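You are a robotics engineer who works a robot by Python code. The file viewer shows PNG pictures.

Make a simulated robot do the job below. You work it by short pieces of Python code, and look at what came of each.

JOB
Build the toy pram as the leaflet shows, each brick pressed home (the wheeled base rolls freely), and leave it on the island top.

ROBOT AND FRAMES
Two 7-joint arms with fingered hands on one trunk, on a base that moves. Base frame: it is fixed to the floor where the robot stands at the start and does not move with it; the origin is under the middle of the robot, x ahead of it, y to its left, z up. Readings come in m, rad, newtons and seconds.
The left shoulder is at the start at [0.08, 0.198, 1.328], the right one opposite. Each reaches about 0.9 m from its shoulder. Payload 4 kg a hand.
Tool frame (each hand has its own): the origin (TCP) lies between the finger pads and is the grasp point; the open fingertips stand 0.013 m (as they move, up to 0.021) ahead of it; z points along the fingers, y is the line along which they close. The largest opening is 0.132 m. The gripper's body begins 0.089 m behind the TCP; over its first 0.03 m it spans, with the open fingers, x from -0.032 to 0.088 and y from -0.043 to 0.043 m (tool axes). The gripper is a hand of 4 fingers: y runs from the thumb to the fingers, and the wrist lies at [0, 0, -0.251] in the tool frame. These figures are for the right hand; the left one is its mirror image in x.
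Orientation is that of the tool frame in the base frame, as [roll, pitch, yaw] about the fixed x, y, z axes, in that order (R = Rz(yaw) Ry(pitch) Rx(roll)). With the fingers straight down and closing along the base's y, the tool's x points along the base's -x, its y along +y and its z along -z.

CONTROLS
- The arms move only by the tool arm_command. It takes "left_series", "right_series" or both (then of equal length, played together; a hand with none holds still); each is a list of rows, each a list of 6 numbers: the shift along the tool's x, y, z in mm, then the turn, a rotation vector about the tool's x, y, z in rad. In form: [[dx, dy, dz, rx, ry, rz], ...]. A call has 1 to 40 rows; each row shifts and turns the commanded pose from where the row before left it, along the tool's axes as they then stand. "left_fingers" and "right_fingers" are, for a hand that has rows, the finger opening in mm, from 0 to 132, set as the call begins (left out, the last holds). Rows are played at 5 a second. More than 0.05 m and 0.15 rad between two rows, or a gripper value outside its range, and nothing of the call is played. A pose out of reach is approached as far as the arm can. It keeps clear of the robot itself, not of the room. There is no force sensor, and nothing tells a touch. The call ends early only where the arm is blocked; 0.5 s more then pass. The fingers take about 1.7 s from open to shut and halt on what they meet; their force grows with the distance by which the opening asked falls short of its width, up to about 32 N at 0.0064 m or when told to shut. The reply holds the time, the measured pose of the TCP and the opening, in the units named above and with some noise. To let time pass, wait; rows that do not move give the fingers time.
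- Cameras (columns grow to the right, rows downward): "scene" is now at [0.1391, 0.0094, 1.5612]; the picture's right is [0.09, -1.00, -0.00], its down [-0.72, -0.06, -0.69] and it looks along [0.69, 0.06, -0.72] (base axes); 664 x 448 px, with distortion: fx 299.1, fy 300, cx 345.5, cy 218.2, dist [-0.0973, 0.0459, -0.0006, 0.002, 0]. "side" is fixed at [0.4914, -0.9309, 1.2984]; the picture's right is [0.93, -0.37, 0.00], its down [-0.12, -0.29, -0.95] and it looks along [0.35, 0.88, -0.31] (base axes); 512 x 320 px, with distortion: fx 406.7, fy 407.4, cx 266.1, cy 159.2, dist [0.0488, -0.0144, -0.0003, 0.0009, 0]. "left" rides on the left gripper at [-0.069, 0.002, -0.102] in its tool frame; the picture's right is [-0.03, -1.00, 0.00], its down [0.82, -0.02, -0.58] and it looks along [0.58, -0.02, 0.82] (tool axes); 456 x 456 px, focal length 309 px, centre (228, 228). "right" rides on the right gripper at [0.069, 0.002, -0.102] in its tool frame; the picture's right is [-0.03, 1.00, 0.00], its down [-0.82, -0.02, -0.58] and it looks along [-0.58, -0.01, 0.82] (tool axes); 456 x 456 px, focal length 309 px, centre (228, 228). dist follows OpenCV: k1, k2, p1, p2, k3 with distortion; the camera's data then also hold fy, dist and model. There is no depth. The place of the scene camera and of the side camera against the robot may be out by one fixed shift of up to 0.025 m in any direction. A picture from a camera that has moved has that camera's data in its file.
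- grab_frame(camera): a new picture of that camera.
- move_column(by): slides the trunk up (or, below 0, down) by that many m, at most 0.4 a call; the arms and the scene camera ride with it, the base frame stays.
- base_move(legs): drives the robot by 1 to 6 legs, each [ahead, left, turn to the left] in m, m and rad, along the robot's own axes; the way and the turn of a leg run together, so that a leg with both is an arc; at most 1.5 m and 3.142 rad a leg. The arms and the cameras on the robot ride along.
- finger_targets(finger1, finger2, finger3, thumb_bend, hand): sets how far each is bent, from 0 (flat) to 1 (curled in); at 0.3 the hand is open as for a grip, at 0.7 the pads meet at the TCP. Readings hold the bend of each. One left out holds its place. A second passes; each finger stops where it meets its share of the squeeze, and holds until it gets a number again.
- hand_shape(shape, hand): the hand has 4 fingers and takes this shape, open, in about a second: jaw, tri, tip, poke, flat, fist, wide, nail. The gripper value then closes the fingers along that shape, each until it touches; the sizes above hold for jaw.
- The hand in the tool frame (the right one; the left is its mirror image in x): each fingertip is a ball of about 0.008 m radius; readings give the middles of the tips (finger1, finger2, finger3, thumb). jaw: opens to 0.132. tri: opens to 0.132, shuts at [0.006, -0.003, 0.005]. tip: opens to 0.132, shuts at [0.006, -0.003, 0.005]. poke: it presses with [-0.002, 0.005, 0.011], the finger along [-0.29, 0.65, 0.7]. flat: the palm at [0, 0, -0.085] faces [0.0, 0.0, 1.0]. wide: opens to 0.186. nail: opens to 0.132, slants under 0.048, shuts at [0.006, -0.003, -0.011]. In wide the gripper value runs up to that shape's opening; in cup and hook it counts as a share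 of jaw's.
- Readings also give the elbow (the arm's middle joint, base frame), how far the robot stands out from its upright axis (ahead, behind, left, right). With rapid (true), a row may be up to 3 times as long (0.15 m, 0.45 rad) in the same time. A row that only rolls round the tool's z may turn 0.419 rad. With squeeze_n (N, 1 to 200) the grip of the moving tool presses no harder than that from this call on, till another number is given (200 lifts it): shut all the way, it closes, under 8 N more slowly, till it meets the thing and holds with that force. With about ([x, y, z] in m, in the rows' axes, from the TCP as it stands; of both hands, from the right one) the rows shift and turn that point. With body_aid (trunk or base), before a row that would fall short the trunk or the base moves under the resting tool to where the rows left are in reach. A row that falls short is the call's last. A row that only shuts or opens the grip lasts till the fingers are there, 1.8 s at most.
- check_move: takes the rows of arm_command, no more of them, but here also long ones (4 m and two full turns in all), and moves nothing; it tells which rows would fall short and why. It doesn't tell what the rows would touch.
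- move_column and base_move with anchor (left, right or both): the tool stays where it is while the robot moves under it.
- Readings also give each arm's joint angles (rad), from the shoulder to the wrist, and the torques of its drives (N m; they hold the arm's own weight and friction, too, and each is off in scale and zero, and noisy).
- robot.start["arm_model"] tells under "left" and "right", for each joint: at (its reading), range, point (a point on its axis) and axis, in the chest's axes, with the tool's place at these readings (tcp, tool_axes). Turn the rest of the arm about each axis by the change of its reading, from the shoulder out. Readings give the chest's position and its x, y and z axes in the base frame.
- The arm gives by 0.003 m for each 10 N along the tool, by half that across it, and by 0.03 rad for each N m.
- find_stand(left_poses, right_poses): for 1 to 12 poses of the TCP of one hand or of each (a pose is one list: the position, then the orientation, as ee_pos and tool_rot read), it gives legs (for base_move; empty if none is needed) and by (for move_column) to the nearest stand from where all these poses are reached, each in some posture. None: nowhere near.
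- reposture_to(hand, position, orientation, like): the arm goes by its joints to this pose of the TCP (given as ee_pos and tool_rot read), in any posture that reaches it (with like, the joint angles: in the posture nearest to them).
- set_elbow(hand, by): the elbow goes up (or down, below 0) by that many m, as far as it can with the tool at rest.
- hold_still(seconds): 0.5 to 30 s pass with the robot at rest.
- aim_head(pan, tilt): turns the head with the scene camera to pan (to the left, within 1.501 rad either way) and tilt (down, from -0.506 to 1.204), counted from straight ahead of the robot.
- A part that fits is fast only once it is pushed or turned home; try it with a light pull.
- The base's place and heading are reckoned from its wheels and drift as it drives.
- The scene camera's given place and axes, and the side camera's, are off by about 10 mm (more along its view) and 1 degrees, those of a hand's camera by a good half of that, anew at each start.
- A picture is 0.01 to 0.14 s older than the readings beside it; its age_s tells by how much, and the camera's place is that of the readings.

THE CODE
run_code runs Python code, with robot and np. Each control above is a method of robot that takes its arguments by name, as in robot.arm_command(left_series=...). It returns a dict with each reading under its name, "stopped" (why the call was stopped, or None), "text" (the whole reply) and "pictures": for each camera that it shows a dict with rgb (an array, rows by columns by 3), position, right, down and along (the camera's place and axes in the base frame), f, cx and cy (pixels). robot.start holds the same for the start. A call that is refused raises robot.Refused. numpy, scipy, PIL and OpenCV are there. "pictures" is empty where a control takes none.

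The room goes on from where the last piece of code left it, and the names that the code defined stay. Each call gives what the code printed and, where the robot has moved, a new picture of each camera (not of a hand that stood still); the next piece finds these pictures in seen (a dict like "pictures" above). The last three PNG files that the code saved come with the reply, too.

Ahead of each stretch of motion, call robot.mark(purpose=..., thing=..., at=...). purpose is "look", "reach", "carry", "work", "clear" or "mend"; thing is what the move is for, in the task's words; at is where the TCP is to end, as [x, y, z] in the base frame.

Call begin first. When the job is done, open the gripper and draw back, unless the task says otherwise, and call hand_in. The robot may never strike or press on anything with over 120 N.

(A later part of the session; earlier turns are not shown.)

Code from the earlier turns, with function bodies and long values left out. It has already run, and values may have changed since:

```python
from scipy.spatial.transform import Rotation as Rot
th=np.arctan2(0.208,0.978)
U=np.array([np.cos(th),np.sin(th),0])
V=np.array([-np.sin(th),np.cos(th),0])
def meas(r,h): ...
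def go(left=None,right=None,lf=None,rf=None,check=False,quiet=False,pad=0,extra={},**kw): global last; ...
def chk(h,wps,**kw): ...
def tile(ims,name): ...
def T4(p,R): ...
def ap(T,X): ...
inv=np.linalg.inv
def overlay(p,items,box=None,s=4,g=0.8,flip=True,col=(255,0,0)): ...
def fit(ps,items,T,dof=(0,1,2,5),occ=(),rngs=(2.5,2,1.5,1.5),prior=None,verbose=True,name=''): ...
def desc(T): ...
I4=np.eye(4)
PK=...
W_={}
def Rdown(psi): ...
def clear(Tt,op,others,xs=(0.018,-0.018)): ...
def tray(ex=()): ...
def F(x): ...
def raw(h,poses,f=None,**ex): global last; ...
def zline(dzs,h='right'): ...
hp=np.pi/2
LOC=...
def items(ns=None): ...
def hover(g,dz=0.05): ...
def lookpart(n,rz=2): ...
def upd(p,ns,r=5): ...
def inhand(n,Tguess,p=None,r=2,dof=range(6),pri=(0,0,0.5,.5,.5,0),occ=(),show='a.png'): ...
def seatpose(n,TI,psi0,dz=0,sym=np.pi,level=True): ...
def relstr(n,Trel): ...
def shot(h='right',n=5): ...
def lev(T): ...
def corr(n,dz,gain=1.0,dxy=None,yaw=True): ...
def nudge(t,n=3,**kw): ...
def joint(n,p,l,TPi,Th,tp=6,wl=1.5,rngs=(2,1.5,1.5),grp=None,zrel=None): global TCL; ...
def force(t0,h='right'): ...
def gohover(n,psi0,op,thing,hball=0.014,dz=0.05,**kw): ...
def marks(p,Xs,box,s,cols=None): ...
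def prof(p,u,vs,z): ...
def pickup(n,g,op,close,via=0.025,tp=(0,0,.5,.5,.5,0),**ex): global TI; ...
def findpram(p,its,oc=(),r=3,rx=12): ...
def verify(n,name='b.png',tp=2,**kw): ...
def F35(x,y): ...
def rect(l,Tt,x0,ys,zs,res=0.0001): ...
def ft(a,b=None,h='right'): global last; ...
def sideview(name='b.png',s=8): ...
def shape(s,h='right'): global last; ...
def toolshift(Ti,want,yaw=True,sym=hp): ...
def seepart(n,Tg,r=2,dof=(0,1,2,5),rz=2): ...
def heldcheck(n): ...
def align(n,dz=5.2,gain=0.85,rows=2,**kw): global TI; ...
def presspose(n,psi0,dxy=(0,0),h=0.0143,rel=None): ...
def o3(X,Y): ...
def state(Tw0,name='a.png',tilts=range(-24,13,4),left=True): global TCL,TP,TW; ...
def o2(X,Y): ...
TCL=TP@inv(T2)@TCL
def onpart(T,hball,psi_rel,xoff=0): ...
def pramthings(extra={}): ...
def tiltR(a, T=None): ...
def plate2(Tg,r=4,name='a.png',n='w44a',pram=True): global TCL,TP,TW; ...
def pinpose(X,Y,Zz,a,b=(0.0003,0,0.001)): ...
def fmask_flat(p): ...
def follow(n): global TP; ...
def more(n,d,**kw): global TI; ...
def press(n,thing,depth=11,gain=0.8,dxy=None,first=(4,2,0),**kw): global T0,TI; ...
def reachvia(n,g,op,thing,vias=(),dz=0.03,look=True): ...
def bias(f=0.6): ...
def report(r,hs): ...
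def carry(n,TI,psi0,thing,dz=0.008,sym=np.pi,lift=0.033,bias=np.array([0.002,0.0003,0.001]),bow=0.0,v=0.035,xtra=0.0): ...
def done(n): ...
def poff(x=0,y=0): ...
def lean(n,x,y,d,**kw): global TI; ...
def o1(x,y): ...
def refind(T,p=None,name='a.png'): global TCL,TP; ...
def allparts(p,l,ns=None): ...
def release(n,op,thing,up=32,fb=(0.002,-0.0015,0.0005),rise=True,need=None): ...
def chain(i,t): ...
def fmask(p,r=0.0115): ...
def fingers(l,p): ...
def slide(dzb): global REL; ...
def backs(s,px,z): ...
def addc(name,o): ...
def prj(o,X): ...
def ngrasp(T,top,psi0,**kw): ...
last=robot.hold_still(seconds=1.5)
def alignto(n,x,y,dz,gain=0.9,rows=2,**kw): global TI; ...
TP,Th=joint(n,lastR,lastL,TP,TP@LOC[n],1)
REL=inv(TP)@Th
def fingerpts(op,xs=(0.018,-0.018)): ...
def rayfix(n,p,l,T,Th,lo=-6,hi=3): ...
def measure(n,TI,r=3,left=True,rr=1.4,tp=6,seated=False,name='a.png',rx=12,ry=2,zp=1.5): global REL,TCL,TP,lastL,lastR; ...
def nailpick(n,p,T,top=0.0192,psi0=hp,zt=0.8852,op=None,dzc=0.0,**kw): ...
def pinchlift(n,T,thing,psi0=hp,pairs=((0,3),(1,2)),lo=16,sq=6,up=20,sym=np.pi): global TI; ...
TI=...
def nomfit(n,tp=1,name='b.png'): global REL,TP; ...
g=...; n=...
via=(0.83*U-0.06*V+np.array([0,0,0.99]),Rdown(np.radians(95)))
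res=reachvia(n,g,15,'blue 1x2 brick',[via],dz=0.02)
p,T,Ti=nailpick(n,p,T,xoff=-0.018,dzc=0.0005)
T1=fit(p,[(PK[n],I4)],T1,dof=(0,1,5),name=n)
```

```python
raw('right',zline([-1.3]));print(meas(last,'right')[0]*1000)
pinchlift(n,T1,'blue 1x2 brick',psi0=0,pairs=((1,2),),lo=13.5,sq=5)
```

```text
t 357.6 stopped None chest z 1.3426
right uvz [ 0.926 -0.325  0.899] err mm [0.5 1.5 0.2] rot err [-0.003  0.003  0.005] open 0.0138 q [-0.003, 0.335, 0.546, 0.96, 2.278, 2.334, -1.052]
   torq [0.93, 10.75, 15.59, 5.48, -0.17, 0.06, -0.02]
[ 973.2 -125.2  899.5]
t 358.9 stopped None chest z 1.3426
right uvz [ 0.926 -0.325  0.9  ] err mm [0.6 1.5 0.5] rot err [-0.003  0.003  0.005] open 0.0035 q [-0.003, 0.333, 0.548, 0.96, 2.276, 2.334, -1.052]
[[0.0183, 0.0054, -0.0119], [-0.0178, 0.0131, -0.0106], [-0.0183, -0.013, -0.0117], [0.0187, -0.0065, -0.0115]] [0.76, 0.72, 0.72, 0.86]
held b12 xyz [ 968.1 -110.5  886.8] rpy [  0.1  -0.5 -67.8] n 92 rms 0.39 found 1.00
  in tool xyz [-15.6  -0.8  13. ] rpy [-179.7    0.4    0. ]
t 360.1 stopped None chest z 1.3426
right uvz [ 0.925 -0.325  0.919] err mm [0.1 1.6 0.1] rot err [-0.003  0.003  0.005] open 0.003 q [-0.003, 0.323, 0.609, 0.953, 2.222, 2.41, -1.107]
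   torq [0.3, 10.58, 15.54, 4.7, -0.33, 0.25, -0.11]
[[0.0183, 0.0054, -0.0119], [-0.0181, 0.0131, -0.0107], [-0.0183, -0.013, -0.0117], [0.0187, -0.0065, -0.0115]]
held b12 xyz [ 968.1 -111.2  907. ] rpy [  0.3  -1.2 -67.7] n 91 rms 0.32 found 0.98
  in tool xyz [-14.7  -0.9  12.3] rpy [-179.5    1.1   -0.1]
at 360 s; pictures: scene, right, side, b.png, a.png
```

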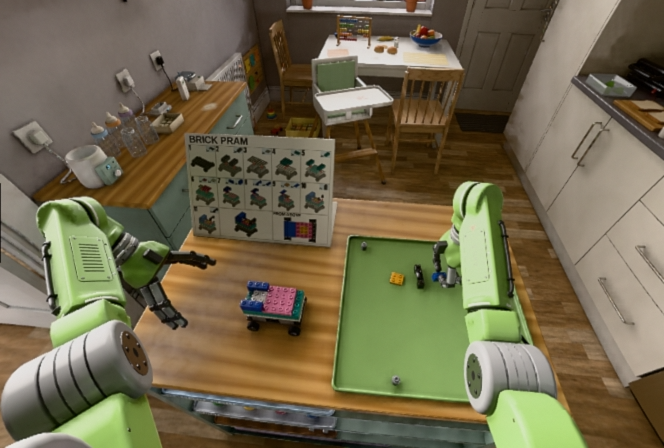

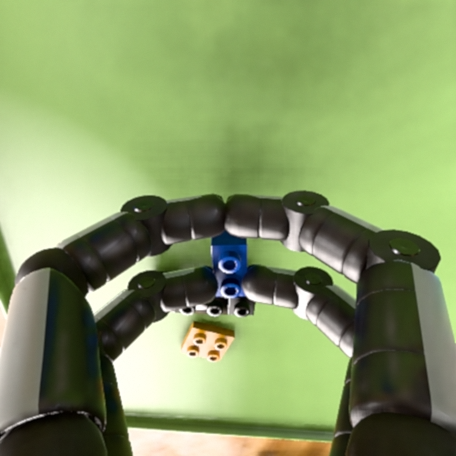

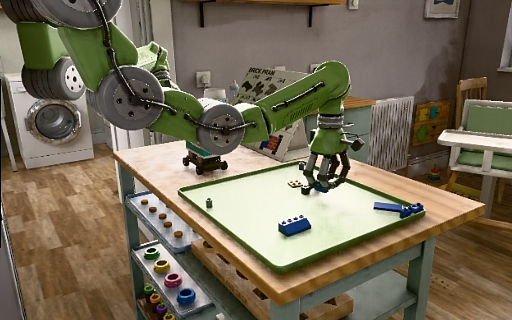

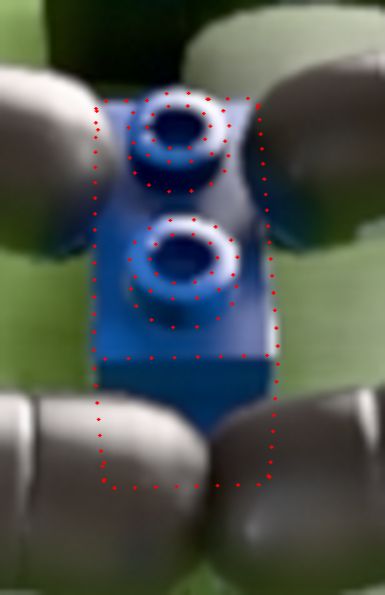

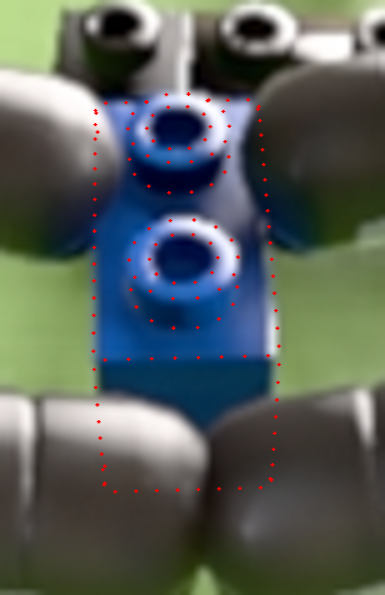

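```python
TI=T4([-0.017,-0.0009,0.0143],Rot.from_euler('xyz',[np.pi,0,0]).as_matrix()) if abs(Rot.from_matrix(TI[:3,:3]).as_euler('xyz')[2])<1 else TI
print(desc(TI))
Tl_=T4(*meas(last,'left'));X_=ap(Tl_,np.array(last['left_fingertips']));print('left tips uvz',np.c_[X_@U,X_@V,X_[:,2]],'cam',TCL[:3,3]@U,TCL[:3,3]@V,TCL[2,3])
t=seatpose(n,TI,0,0.0055);t=(t[0]+poff(-21,0),t[1]);print(t[0]@U,t[0]@V,t[0][2],clear(T4(*t),0.006,pramthings()))
P_,Rr=fingerpts(0.008);Xf=ap(T4(*t),P_);print('right fingers max v',(Xf@V).max(),'u',(Xf@U).min(),(Xf@U).max())
print(chk('right',[hover(t,0.035),t]))
```

```text
xyz [-17.   -0.9  14.3] rpy [180.   0.   0.]
left tips uvz [[0.706 0.272 0.974]
 [0.705 0.242 0.995]
 [0.853 0.239 0.997]
 [0.854 0.269 0.976]] cam 0.780287571822894 0.3734537208583372 1.0421231227050818
0.7828906570709915 0.16269938950918525 0.9776494620788467 [(3.8, 'b13b'), (10.1, 'b13a'), (18.8, 'w22')]
right fingers max v 0.21177069654391958 u 0.7646956281472903 0.8010856859946925
(16, 'every row is in reach')
at 360 s; pictures: scene, side
```

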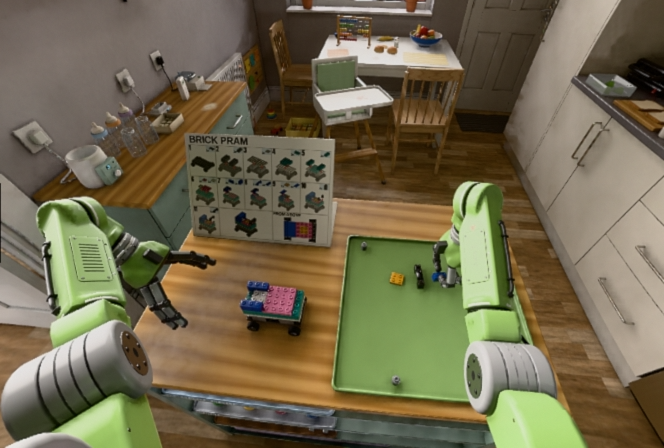

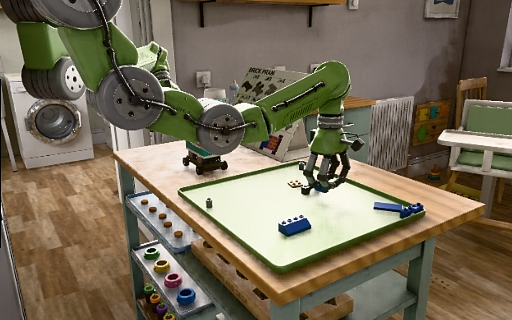

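```python
if carry(n,TI,0,'blue 1x2 brick',dz=0.006,lift=0.014,bias=poff(-20.5,-0.5)):
    print(last['right_fingertips']);TI=measure(n,TI,tp=1,rx=5,zp=3)
```

```text
t 364.2 stopped None chest z 1.3525
right uvz [0.78  0.164 0.977] err mm [-2.9  0.9 -0.8] rot err [-0.005  0.002  0.005] open 0.003 q [-0.935, 1.037, -0.129, 0.904, 2.309, 2.285, 1.662]
[[0.0183, 0.0054, -0.0119], [-0.0181, 0.0131, -0.0107], [-0.0183, -0.013, -0.0117], [0.0187, -0.0065, -0.0115]]
R only: dXYZ [-22.12  -0.54   5.5 ] rot [-0.12 -0.38  1.93]
   joint n [872, 85, 697, 86] found [0.92, 0.93, 0.97, 0.93] rms 0.30
JOINT: dXYZ [-21.95  -0.48   5.32] rot [-0.28 -0.47  1.26] | in tool xyz [-17.   -0.7  14.2] rpy [-179.8    0.1   -0.9] | pram xyz [761.6 248.9 912.9] rpy [  0.    0.  -78.3]
at 364 s; pictures: scene, right, side, a.png
```

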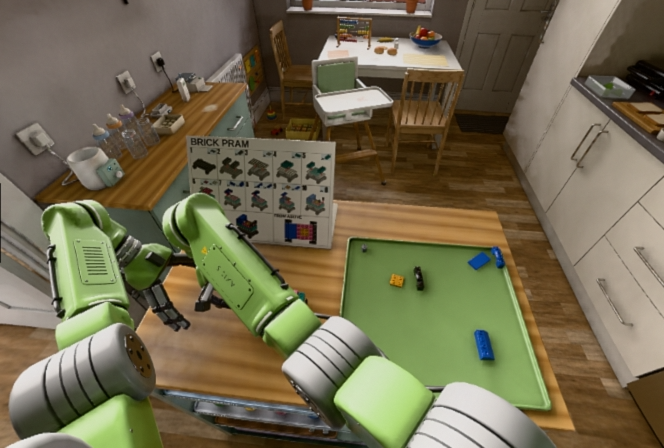

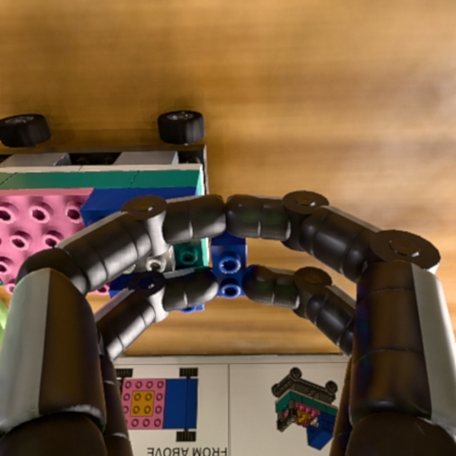

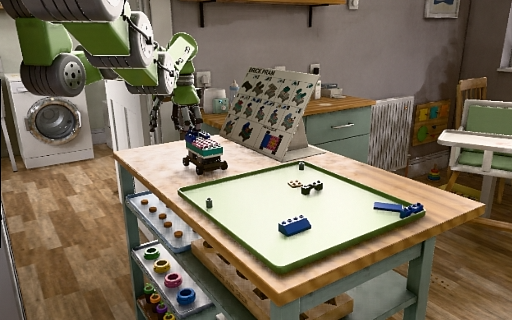

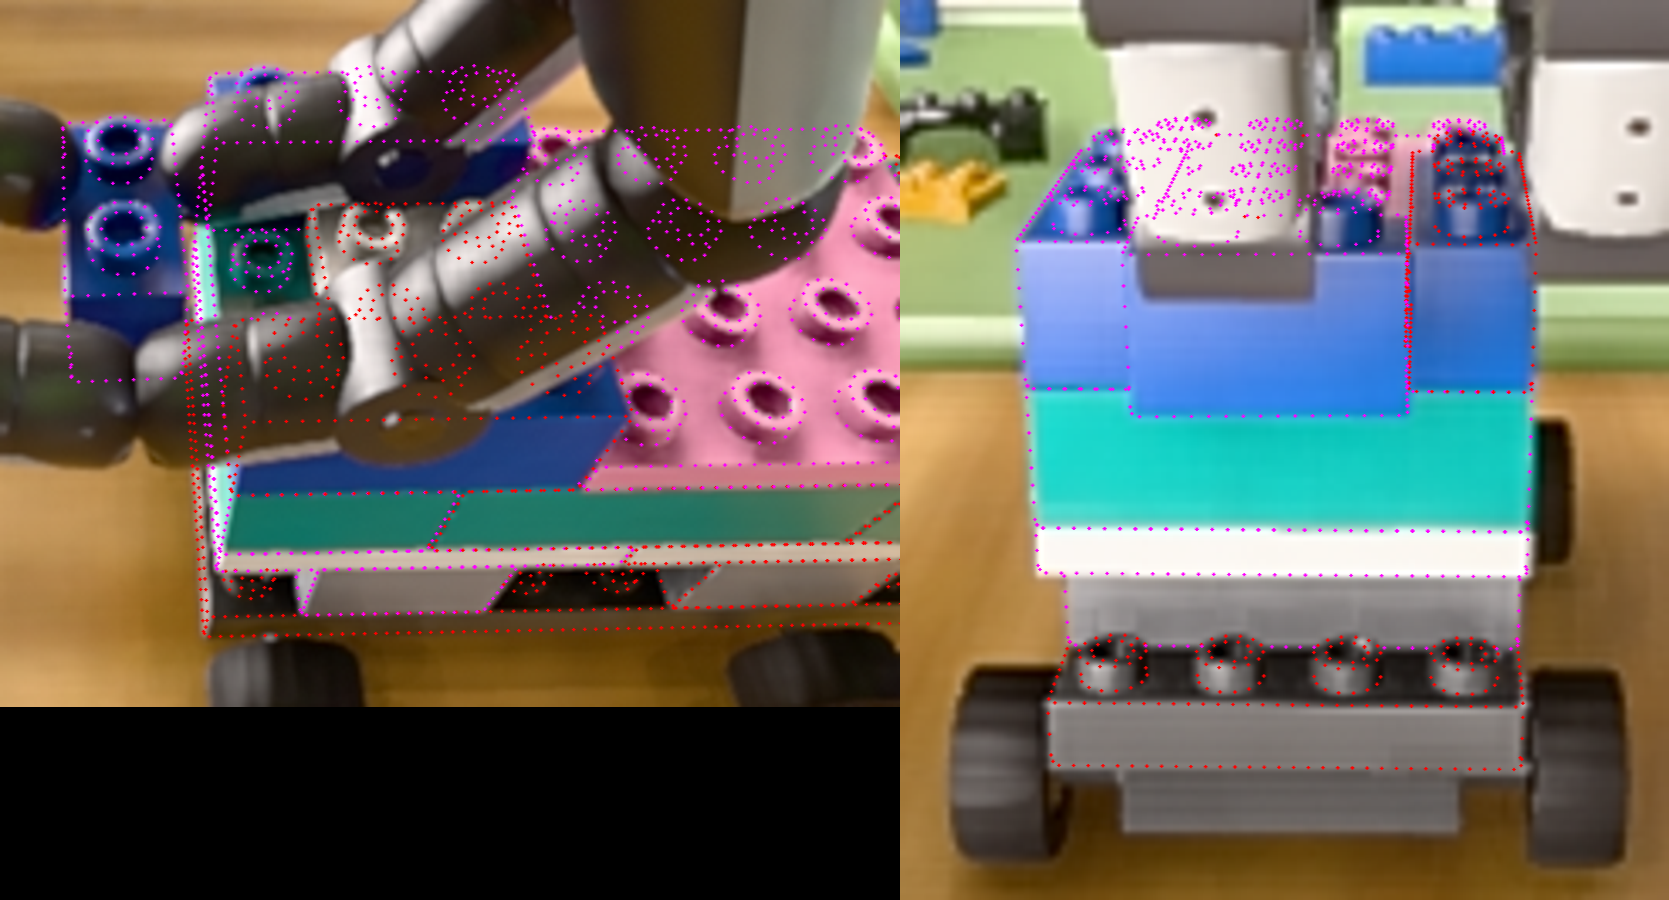

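```python
alignto(n,-17.0,0.0,6.0,gain=1.0,rows=3,zp=3)
```

```text
t 365.4 stopped None chest z 1.3524
right uvz [0.782 0.16  0.978] err mm [-1.2  1.9 -1. ] rot err [-0.009  0.001  0.01 ] open 0.003 q [-0.929, 1.023, -0.119, 0.922, 2.292, 2.311, 1.655]
   torq [0.85, 14.17, 15.68, 5.26, -0.24, 0.3, -0.11]
[[0.0183, 0.0054, -0.0119], [-0.0181, 0.0131, -0.0107], [-0.0183, -0.013, -0.0117], [0.0187, -0.0065, -0.0115]]
R only: dXYZ [-17.27   0.39   6.76] rot [-0.36 -0.78  0.06]
   joint n [908, 85, 657, 78] found [0.9, 0.98, 0.98, 0.96] rms 0.29
JOINT: dXYZ [-17.17   1.19   6.04] rot [-0.12 -0.88  0.2 ] | in tool xyz [-17.   -0.7  14.1] rpy [-179.6   -0.1   -0.8] | pram xyz [762.3 249.5 912.8] rpy [  0.    0.  -78.3]
at 365 s; pictures: scene, right, side, a.png
```

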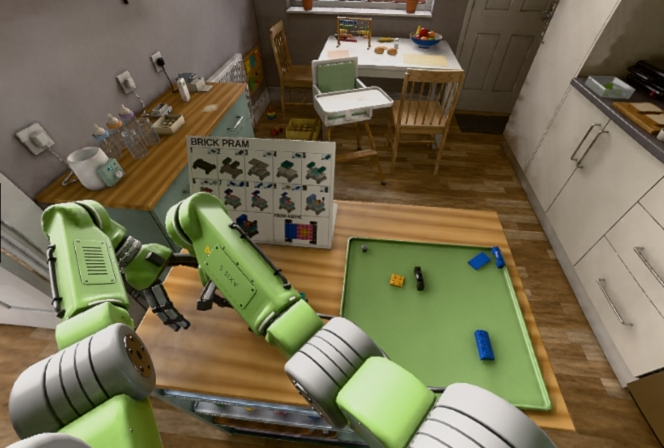

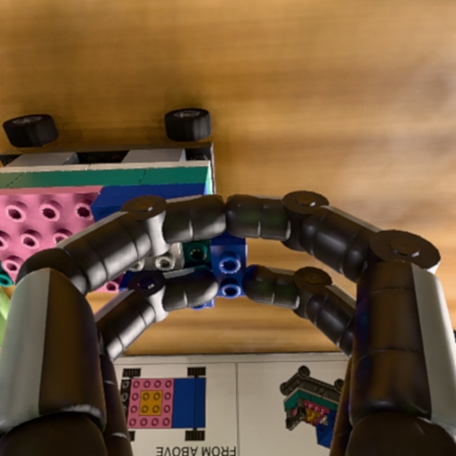

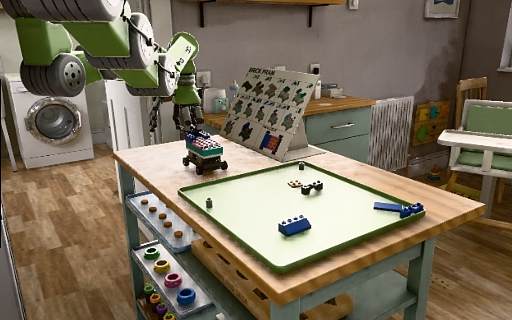

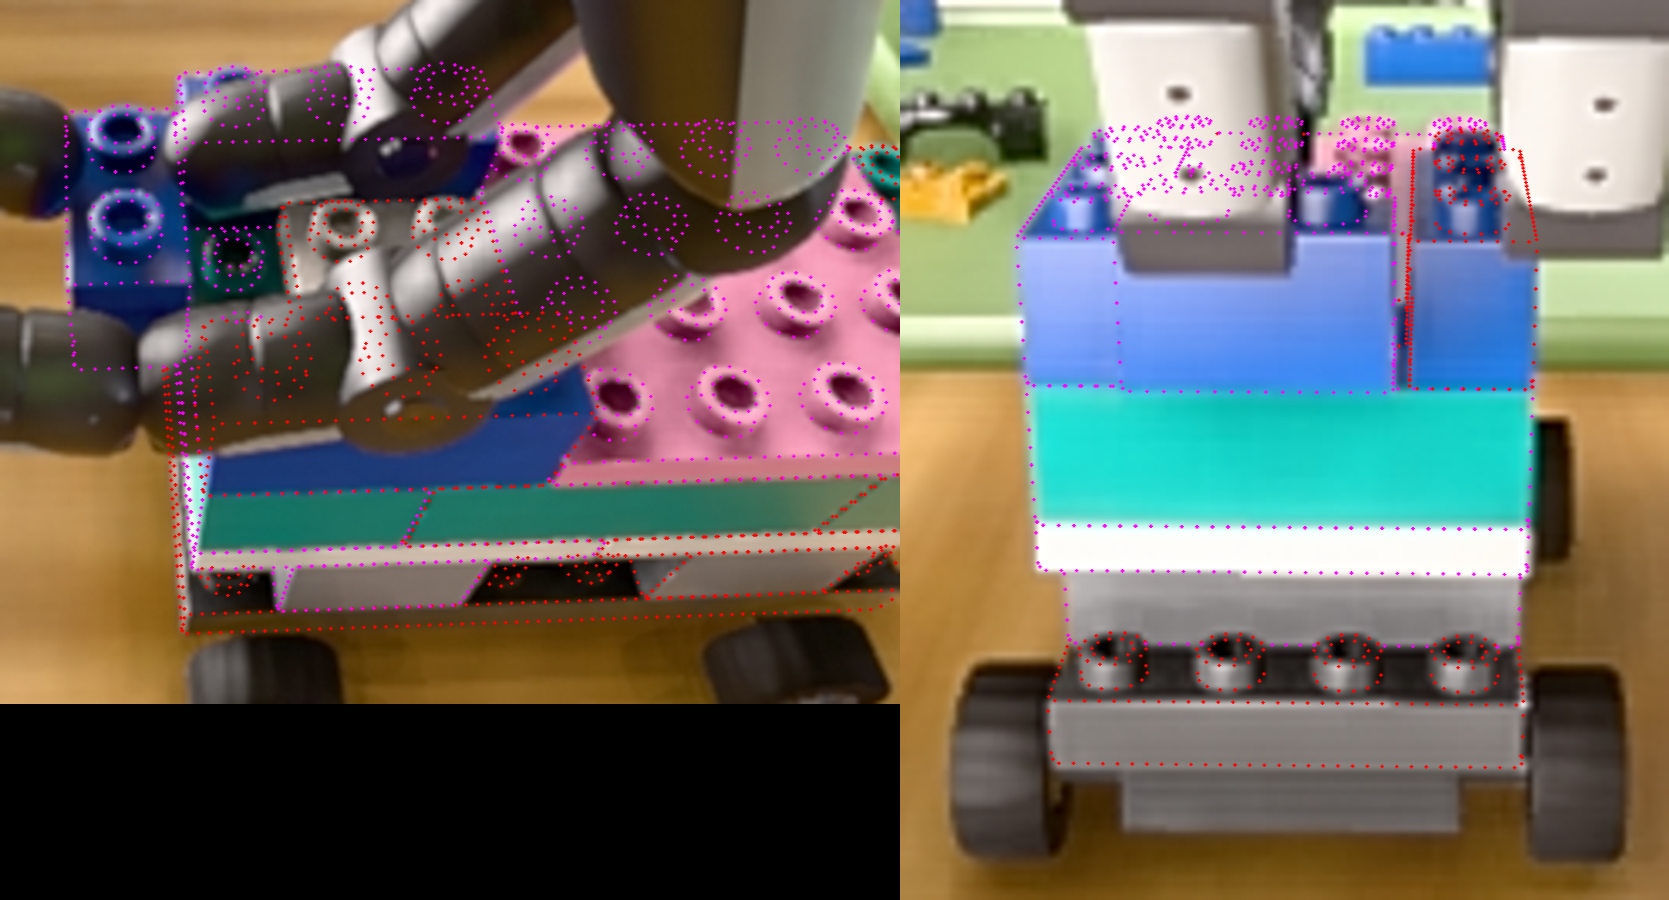

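```python
alignto(n,-16.4,0.1,6.0,gain=1.0,rows=2,zp=3)
```

```text
t 366.8 stopped None chest z 1.3524
right uvz [0.779 0.158 0.978] err mm [-3.3  0.3 -0.8] rot err [-0.007  0.002  0.003] open 0.003 q [-0.929, 1.011, -0.112, 0.937, 2.279, 2.33, 1.651]
   torq [0.72, 13.4, 15.78, 5.05, -0.31, 0.29, -0.12]
[[0.0183, 0.0054, -0.0119], [-0.0181, 0.0131, -0.0107], [-0.0183, -0.013, -0.0117], [0.0187, -0.0065, -0.0115]]
R only: dXYZ [-15.77  -1.12   7.49] rot [-0.26 -0.83 -0.38]
   joint n [916, 84, 731, 85] found [0.91, 0.98, 0.95, 0.89] rms 0.31
JOINT: dXYZ [-15.6    0.13   6.59] rot [ 0.23 -0.94 -0.28] | in tool xyz [-17.4  -0.8  14.3] rpy [-179.4   -0.4   -0.9] | pram xyz [760.3 248.6 912.3] rpy [  0.    0.  -78.3]
at 367 s; pictures: scene, side, a.png
```

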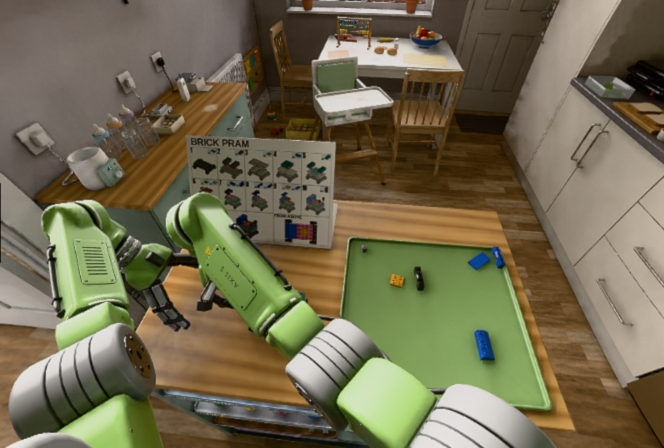

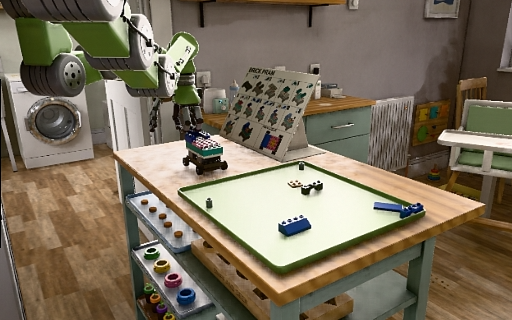

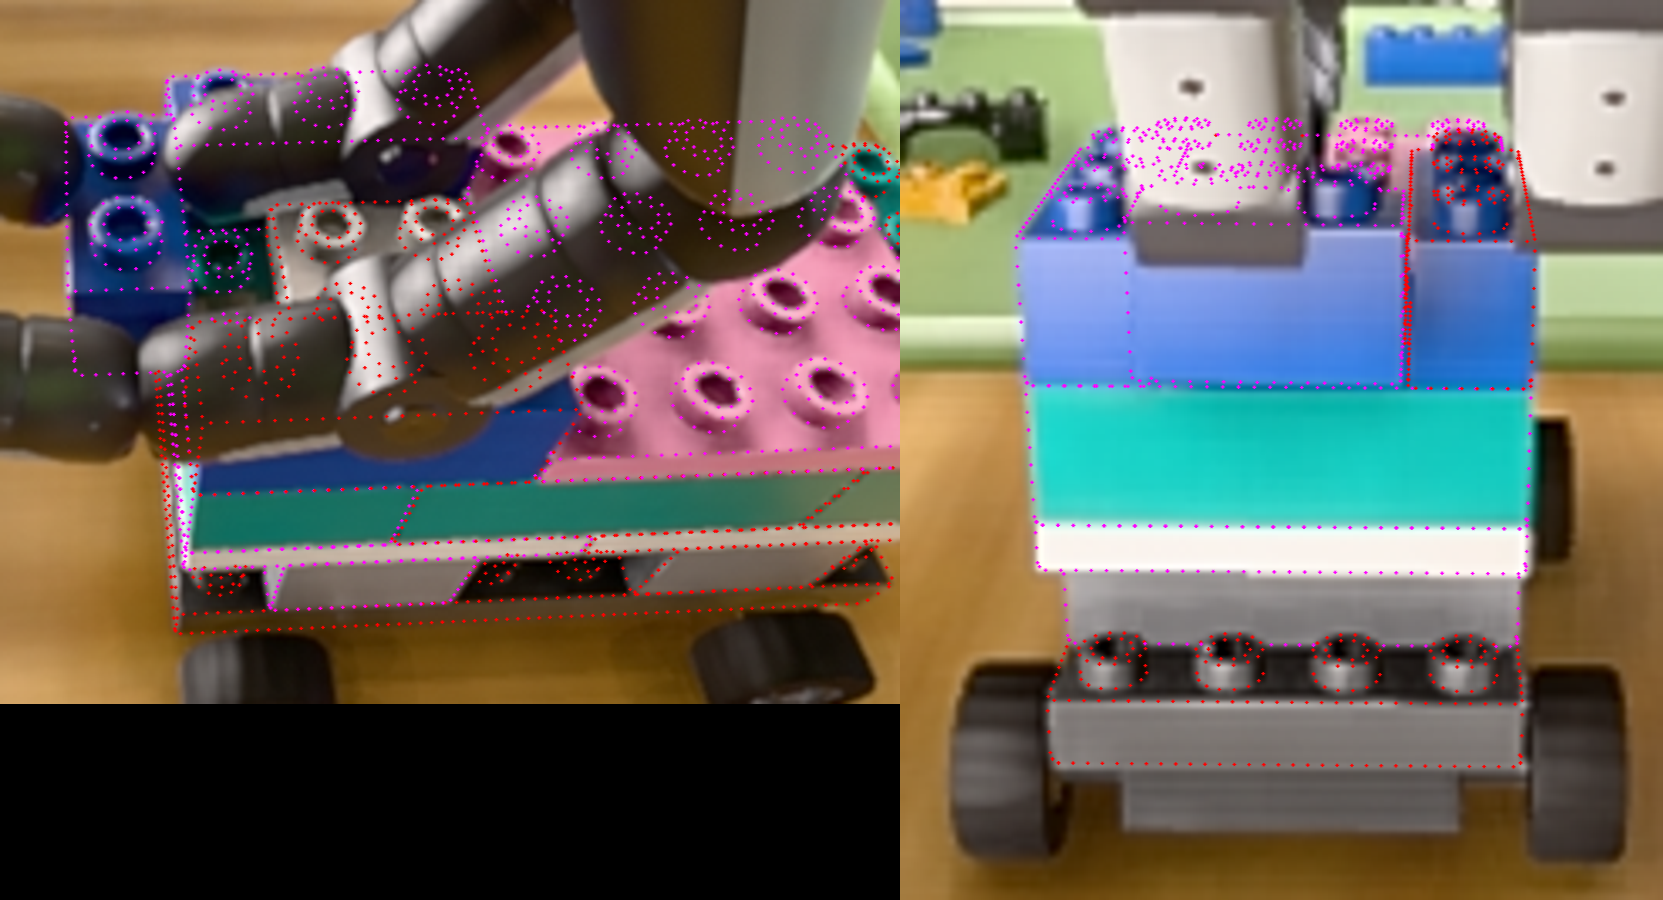

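```python
alignto(n,-8.5,0.0,6.2,gain=1.0,rows=4,zp=3,rx=9)
```

```text
t 367.8 stopped None chest z 1.3524
right uvz [0.779 0.152 0.976] err mm [-3.3  1.8 -2. ] rot err [-0.007  0.002 -0.   ] open 0.003 q [-0.923, 0.979, -0.098, 0.976, 2.255, 2.365, 1.62]
   torq [0.39, 14.36, 15.34, 4.97, -0.13, 0.3, -0.08]
[[0.0183, 0.0054, -0.0119], [-0.0181, 0.0131, -0.0107], [-0.0183, -0.013, -0.0117], [0.0187, -0.0065, -0.0115]]
R only: dXYZ [-14.21  -1.1    6.41] rot [ 0.14 -0.98 -0.69]
   joint n [920, 85, 687, 82] found [0.9, 0.98, 0.97, 0.96] rms 0.30
JOINT: dXYZ [-14.09   0.06   4.96] rot [-0.12 -0.99  0.49] | in tool xyz [-17.5  -0.7  14.8] rpy [-179.4   -0.1   -1.7] | pram xyz [761.7 244.6 911.8] rpy [  0.    0.  -78.2]
at 368 s; pictures: scene, right, side, a.png
```

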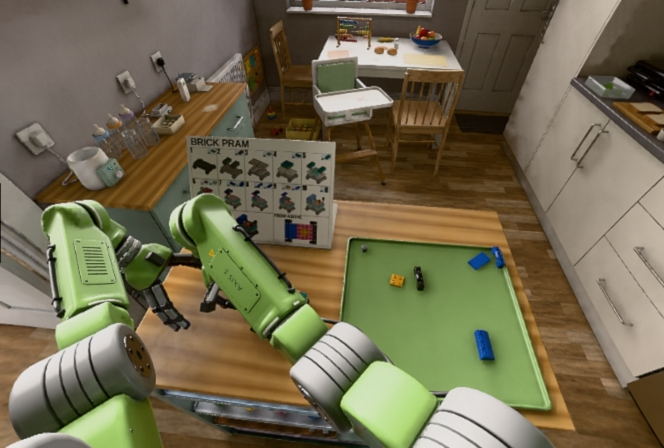

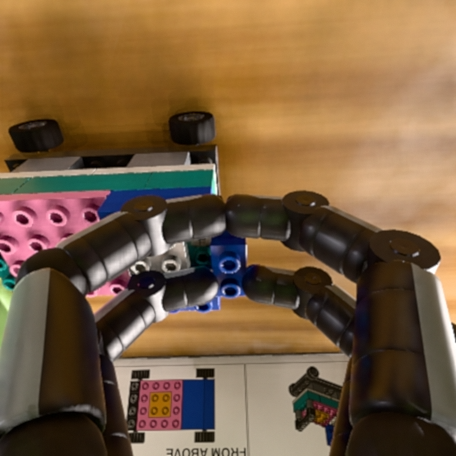

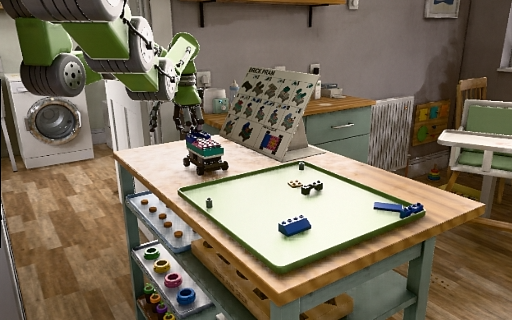

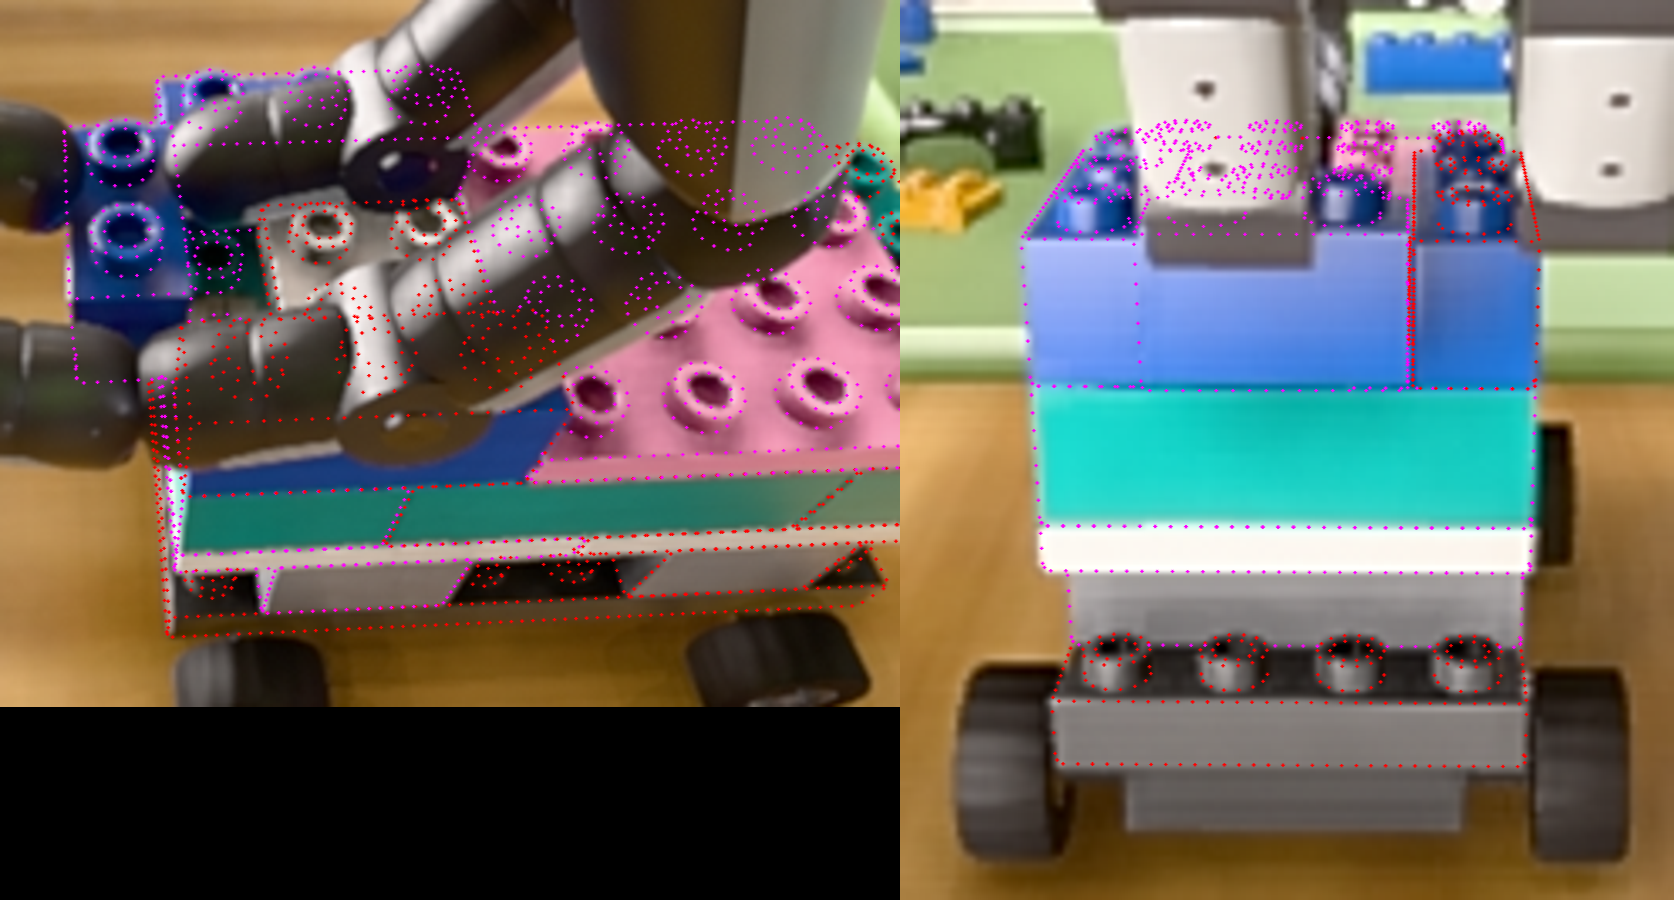

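```python
robot.mark(purpose='mend',thing='blue 1x2 brick',at=F(corr(n,22)[0]))
def tiltabout(pose,c,axis,a):
    Q=Rot.from_rotvec(axis*a).as_matrix();return c+Q@(pose[0]-c),Q@pose[1]
E=(REL[:3,3]-LOC[n][:3,3])*1000
up=corr(n,21.5,1.0,dxy=(0,0),yaw=False)
t=corr(n,22.5,1.0,dxy=(E[0]+1.0,E[1]+1.0))
c=t[0]+t[1]@TI[:3,3];t=tiltabout(t,c,TP[:3,0],np.radians(-5))
print('tool x axis in pram',TP[:3,:3].T@t[1][:,0],chk('right',[up,t],v=0.012,blend=0.003))
go(right=[up,t],v=0.012,blend=0.003);print(last['right_fingertips']);TI=measure(n,TI,tp=1,rx=6,zp=3)
```

```text
tool x axis in pram [-0.03  -0.996  0.087] (4, 'every row is in reach')
t 369.1 stopped None chest z 1.3524
right uvz [0.779 0.137 0.998] err mm [-2.9  0.1  0.2] rot err [-0.001 -0.     0.008] open 0.003 q [-0.88, 0.988, -0.059, 0.962, 2.197, 2.538, 1.473]
[[0.0183, 0.0054, -0.0119], [-0.0181, 0.0131, -0.0107], [-0.0183, -0.013, -0.0117], [0.0187, -0.0065, -0.0115]]
R only: dXYZ [-0.75 -1.52 25.56] rot [-4.91 -0.77 -0.76]
   joint n [1064, 84, 946, 94] found [0.94, 0.98, 0.96, 0.9] rms 0.28
JOINT: dXYZ [-0.36 -0.39 24.07] rot [-4.56 -0.84  0.19] | in tool xyz [-17.9  -0.9  15. ] rpy [-179.2   -0.4   -1.5] | pram xyz [761.9 243.5 912.2] rpy [  0.   0. -78.]
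at 369 s; pictures: scene, right, side, a.png
```

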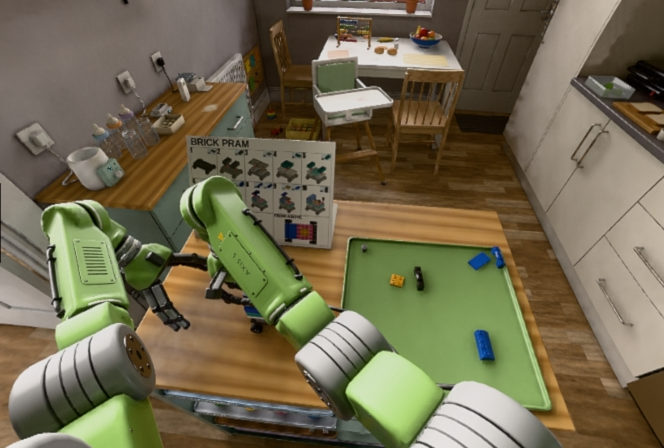

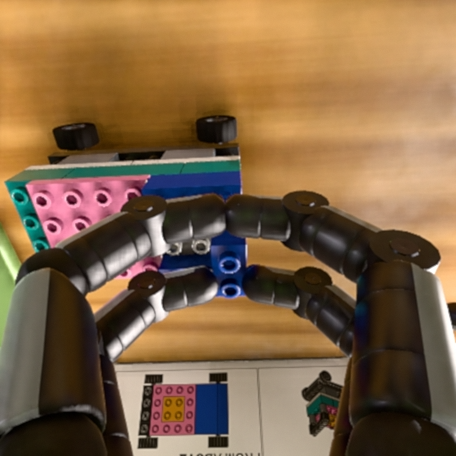

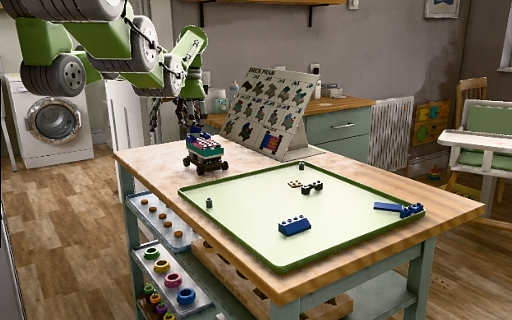

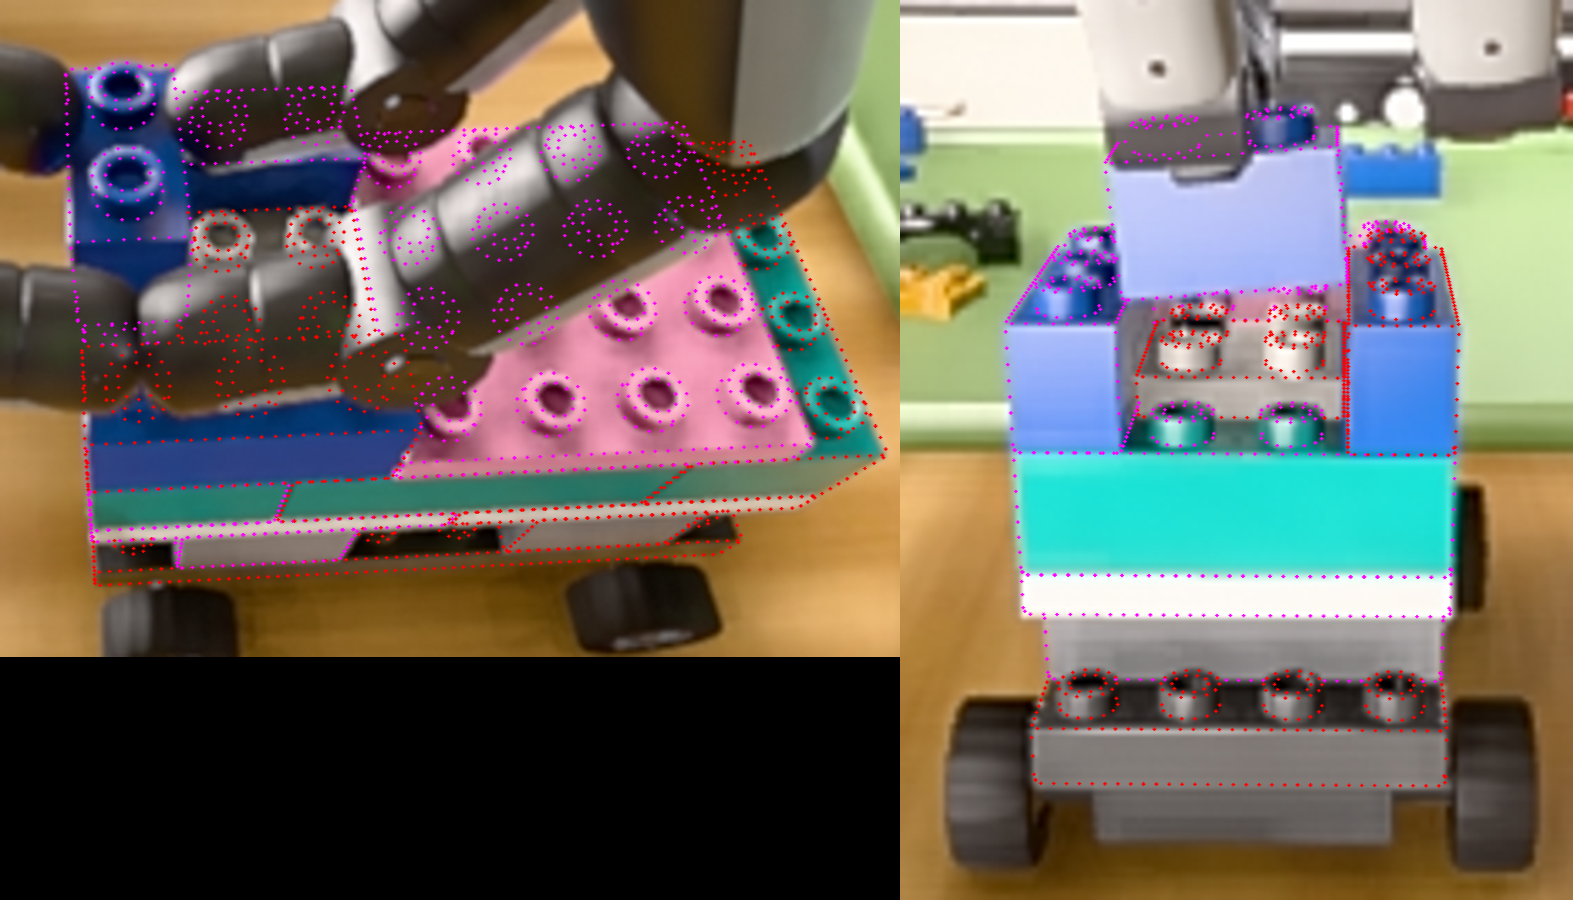

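```python
robot.mark(purpose='carry',thing='blue 1x2 brick',at=F(corr(n,0)[0]))
alignto(n,-0.7,-0.7,19.6,gain=1.0,rows=2,zp=3)
```

```text
t 369.8 stopped None chest z 1.3524
right uvz [0.778 0.139 0.993] err mm [-3.6  1.   0.5] rot err [-0.004  0.002  0.   ] open 0.003 q [-0.881, 0.99, -0.068, 0.956, 2.217, 2.513, 1.501]
   torq [0.46, 13.34, 15.76, 5.53, -0.2, 0.31, -0.09]
[[0.0183, 0.0054, -0.0119], [-0.0181, 0.0131, -0.0107], [-0.0183, -0.013, -0.0117], [0.0187, -0.0065, -0.0115]]
R only: dXYZ [-1.86 -2.32 21.35] rot [-4.86 -1.05 -1.45]
   joint n [1050, 85, 870, 90] found [0.92, 0.98, 0.96, 0.89] rms 0.28
JOINT: dXYZ [-1.56 -1.47 20.21] rot [-4.56 -1.17 -0.79] | in tool xyz [-17.9  -0.9  15. ] rpy [-179.1   -0.6   -1.1] | pram xyz [762.  243.5 911.8] rpy [  0.    0.  -78.1]
at 370 s; pictures: scene, right, side, a.png
```

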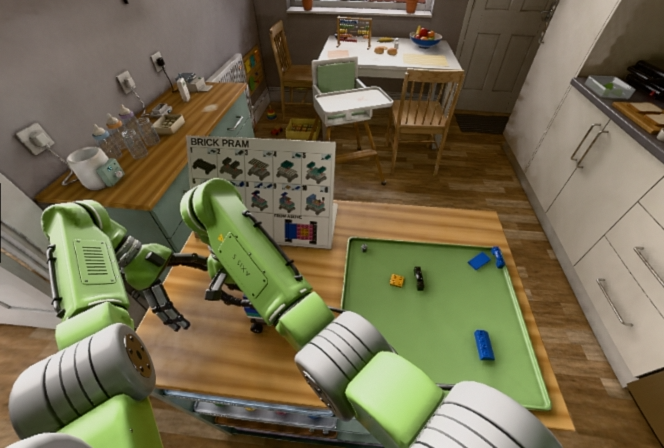

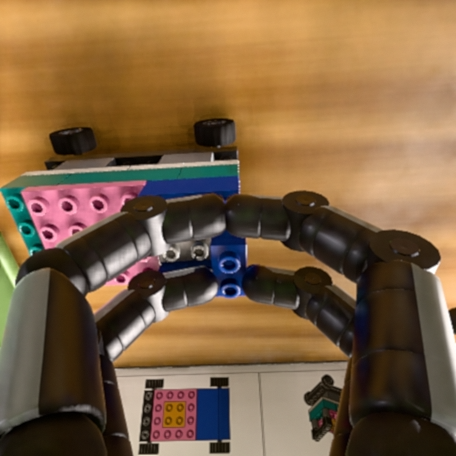

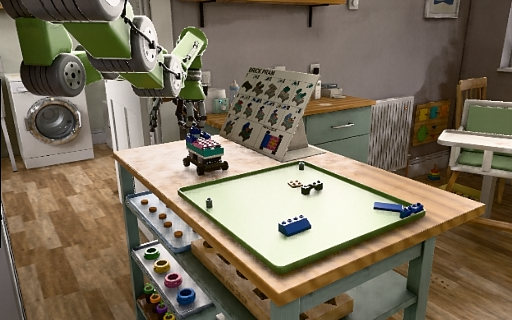

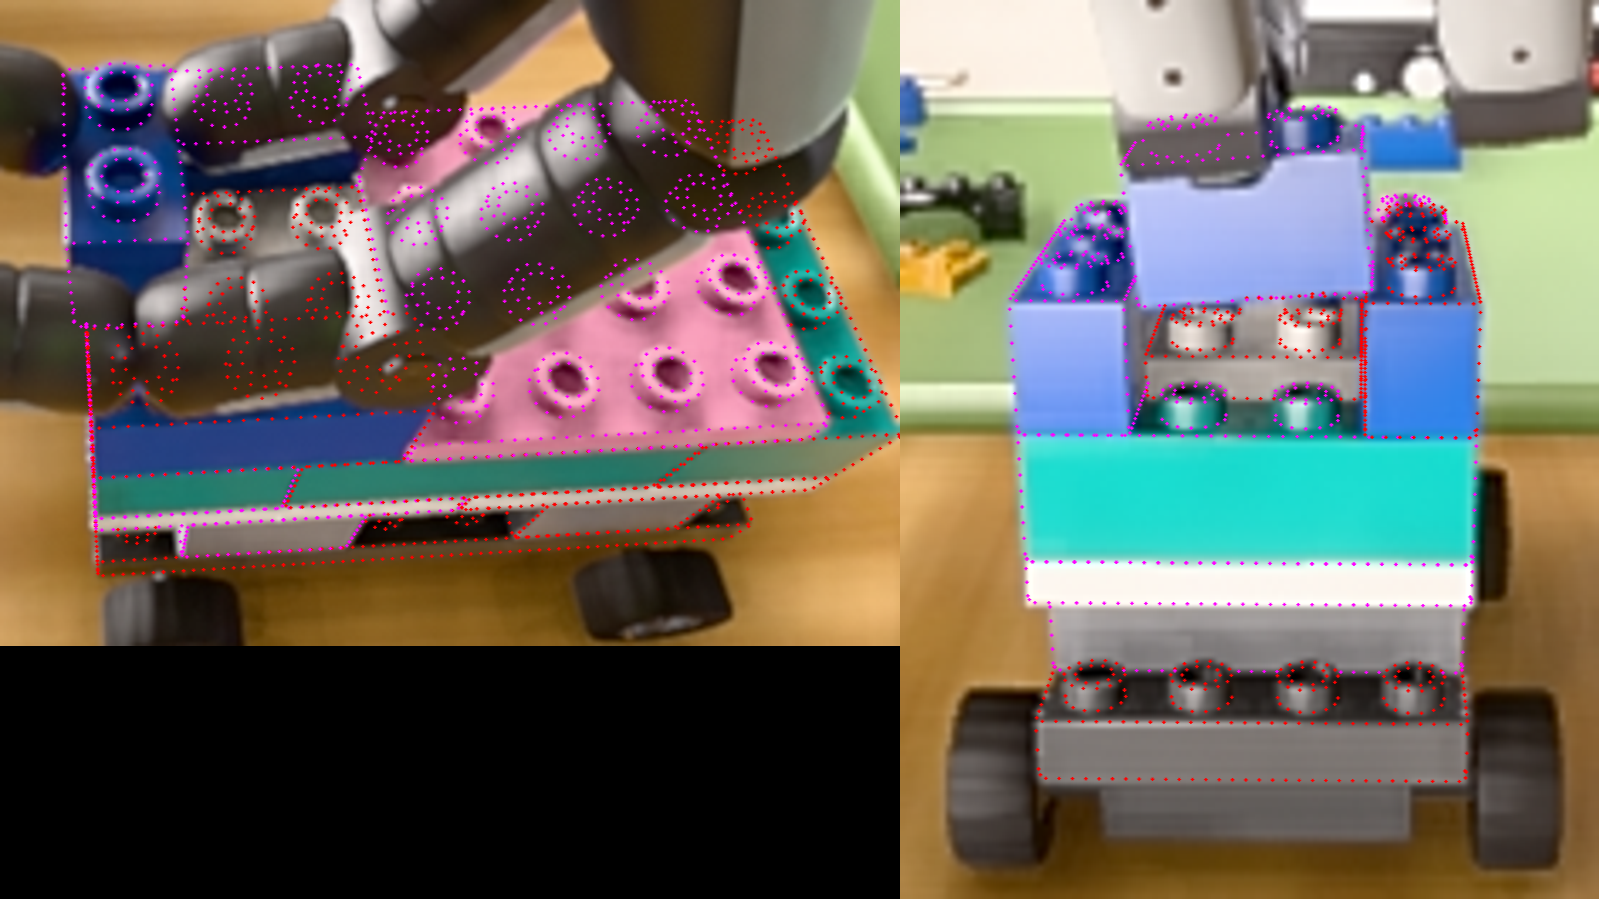

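```python
def at(n,x,y,dz,yaw=True):
    E=(REL[:3,3]-LOC[n][:3,3])*1000;return corr(n,dz,1.0,dxy=(E[0]-x,E[1]-y),yaw=yaw)
raw('right',[at(n,-0.5,-1.2,19.3),at(n,-0.5,-0.3,19.1),at(n,-0.5,0.3,18.9)]);TI=measure(n,TI,tp=1,rx=3,zp=3)
```

```text
t 370.6 stopped None chest z 1.3524
right uvz [0.781 0.139 0.99 ] err mm [-2.8  2.4 -1.5] rot err [-0.008  0.002  0.004] open 0.003 q [-0.878, 0.997, -0.075, 0.944, 2.227, 2.498, 1.492]
   torq [1.34, 13.89, 15.14, 4.96, -0.24, 0.11, -0.02]
R only: dXYZ [-0.23  1.02 17.26] rot [-4.79 -1.39  0.72]
   joint n [1058, 85, 854, 87] found [0.93, 0.95, 0.96, 0.93] rms 0.27
JOINT: dXYZ [-0.23  0.85 17.67] rot [-4.66 -1.37  1.44] | in tool xyz [-17.7  -1.1  14.6] rpy [-179.    -0.6   -2.4] | pram xyz [762.2 244.9 911.5] rpy [  0.   0. -78.]
at 371 s; pictures: scene, side, a.png
```

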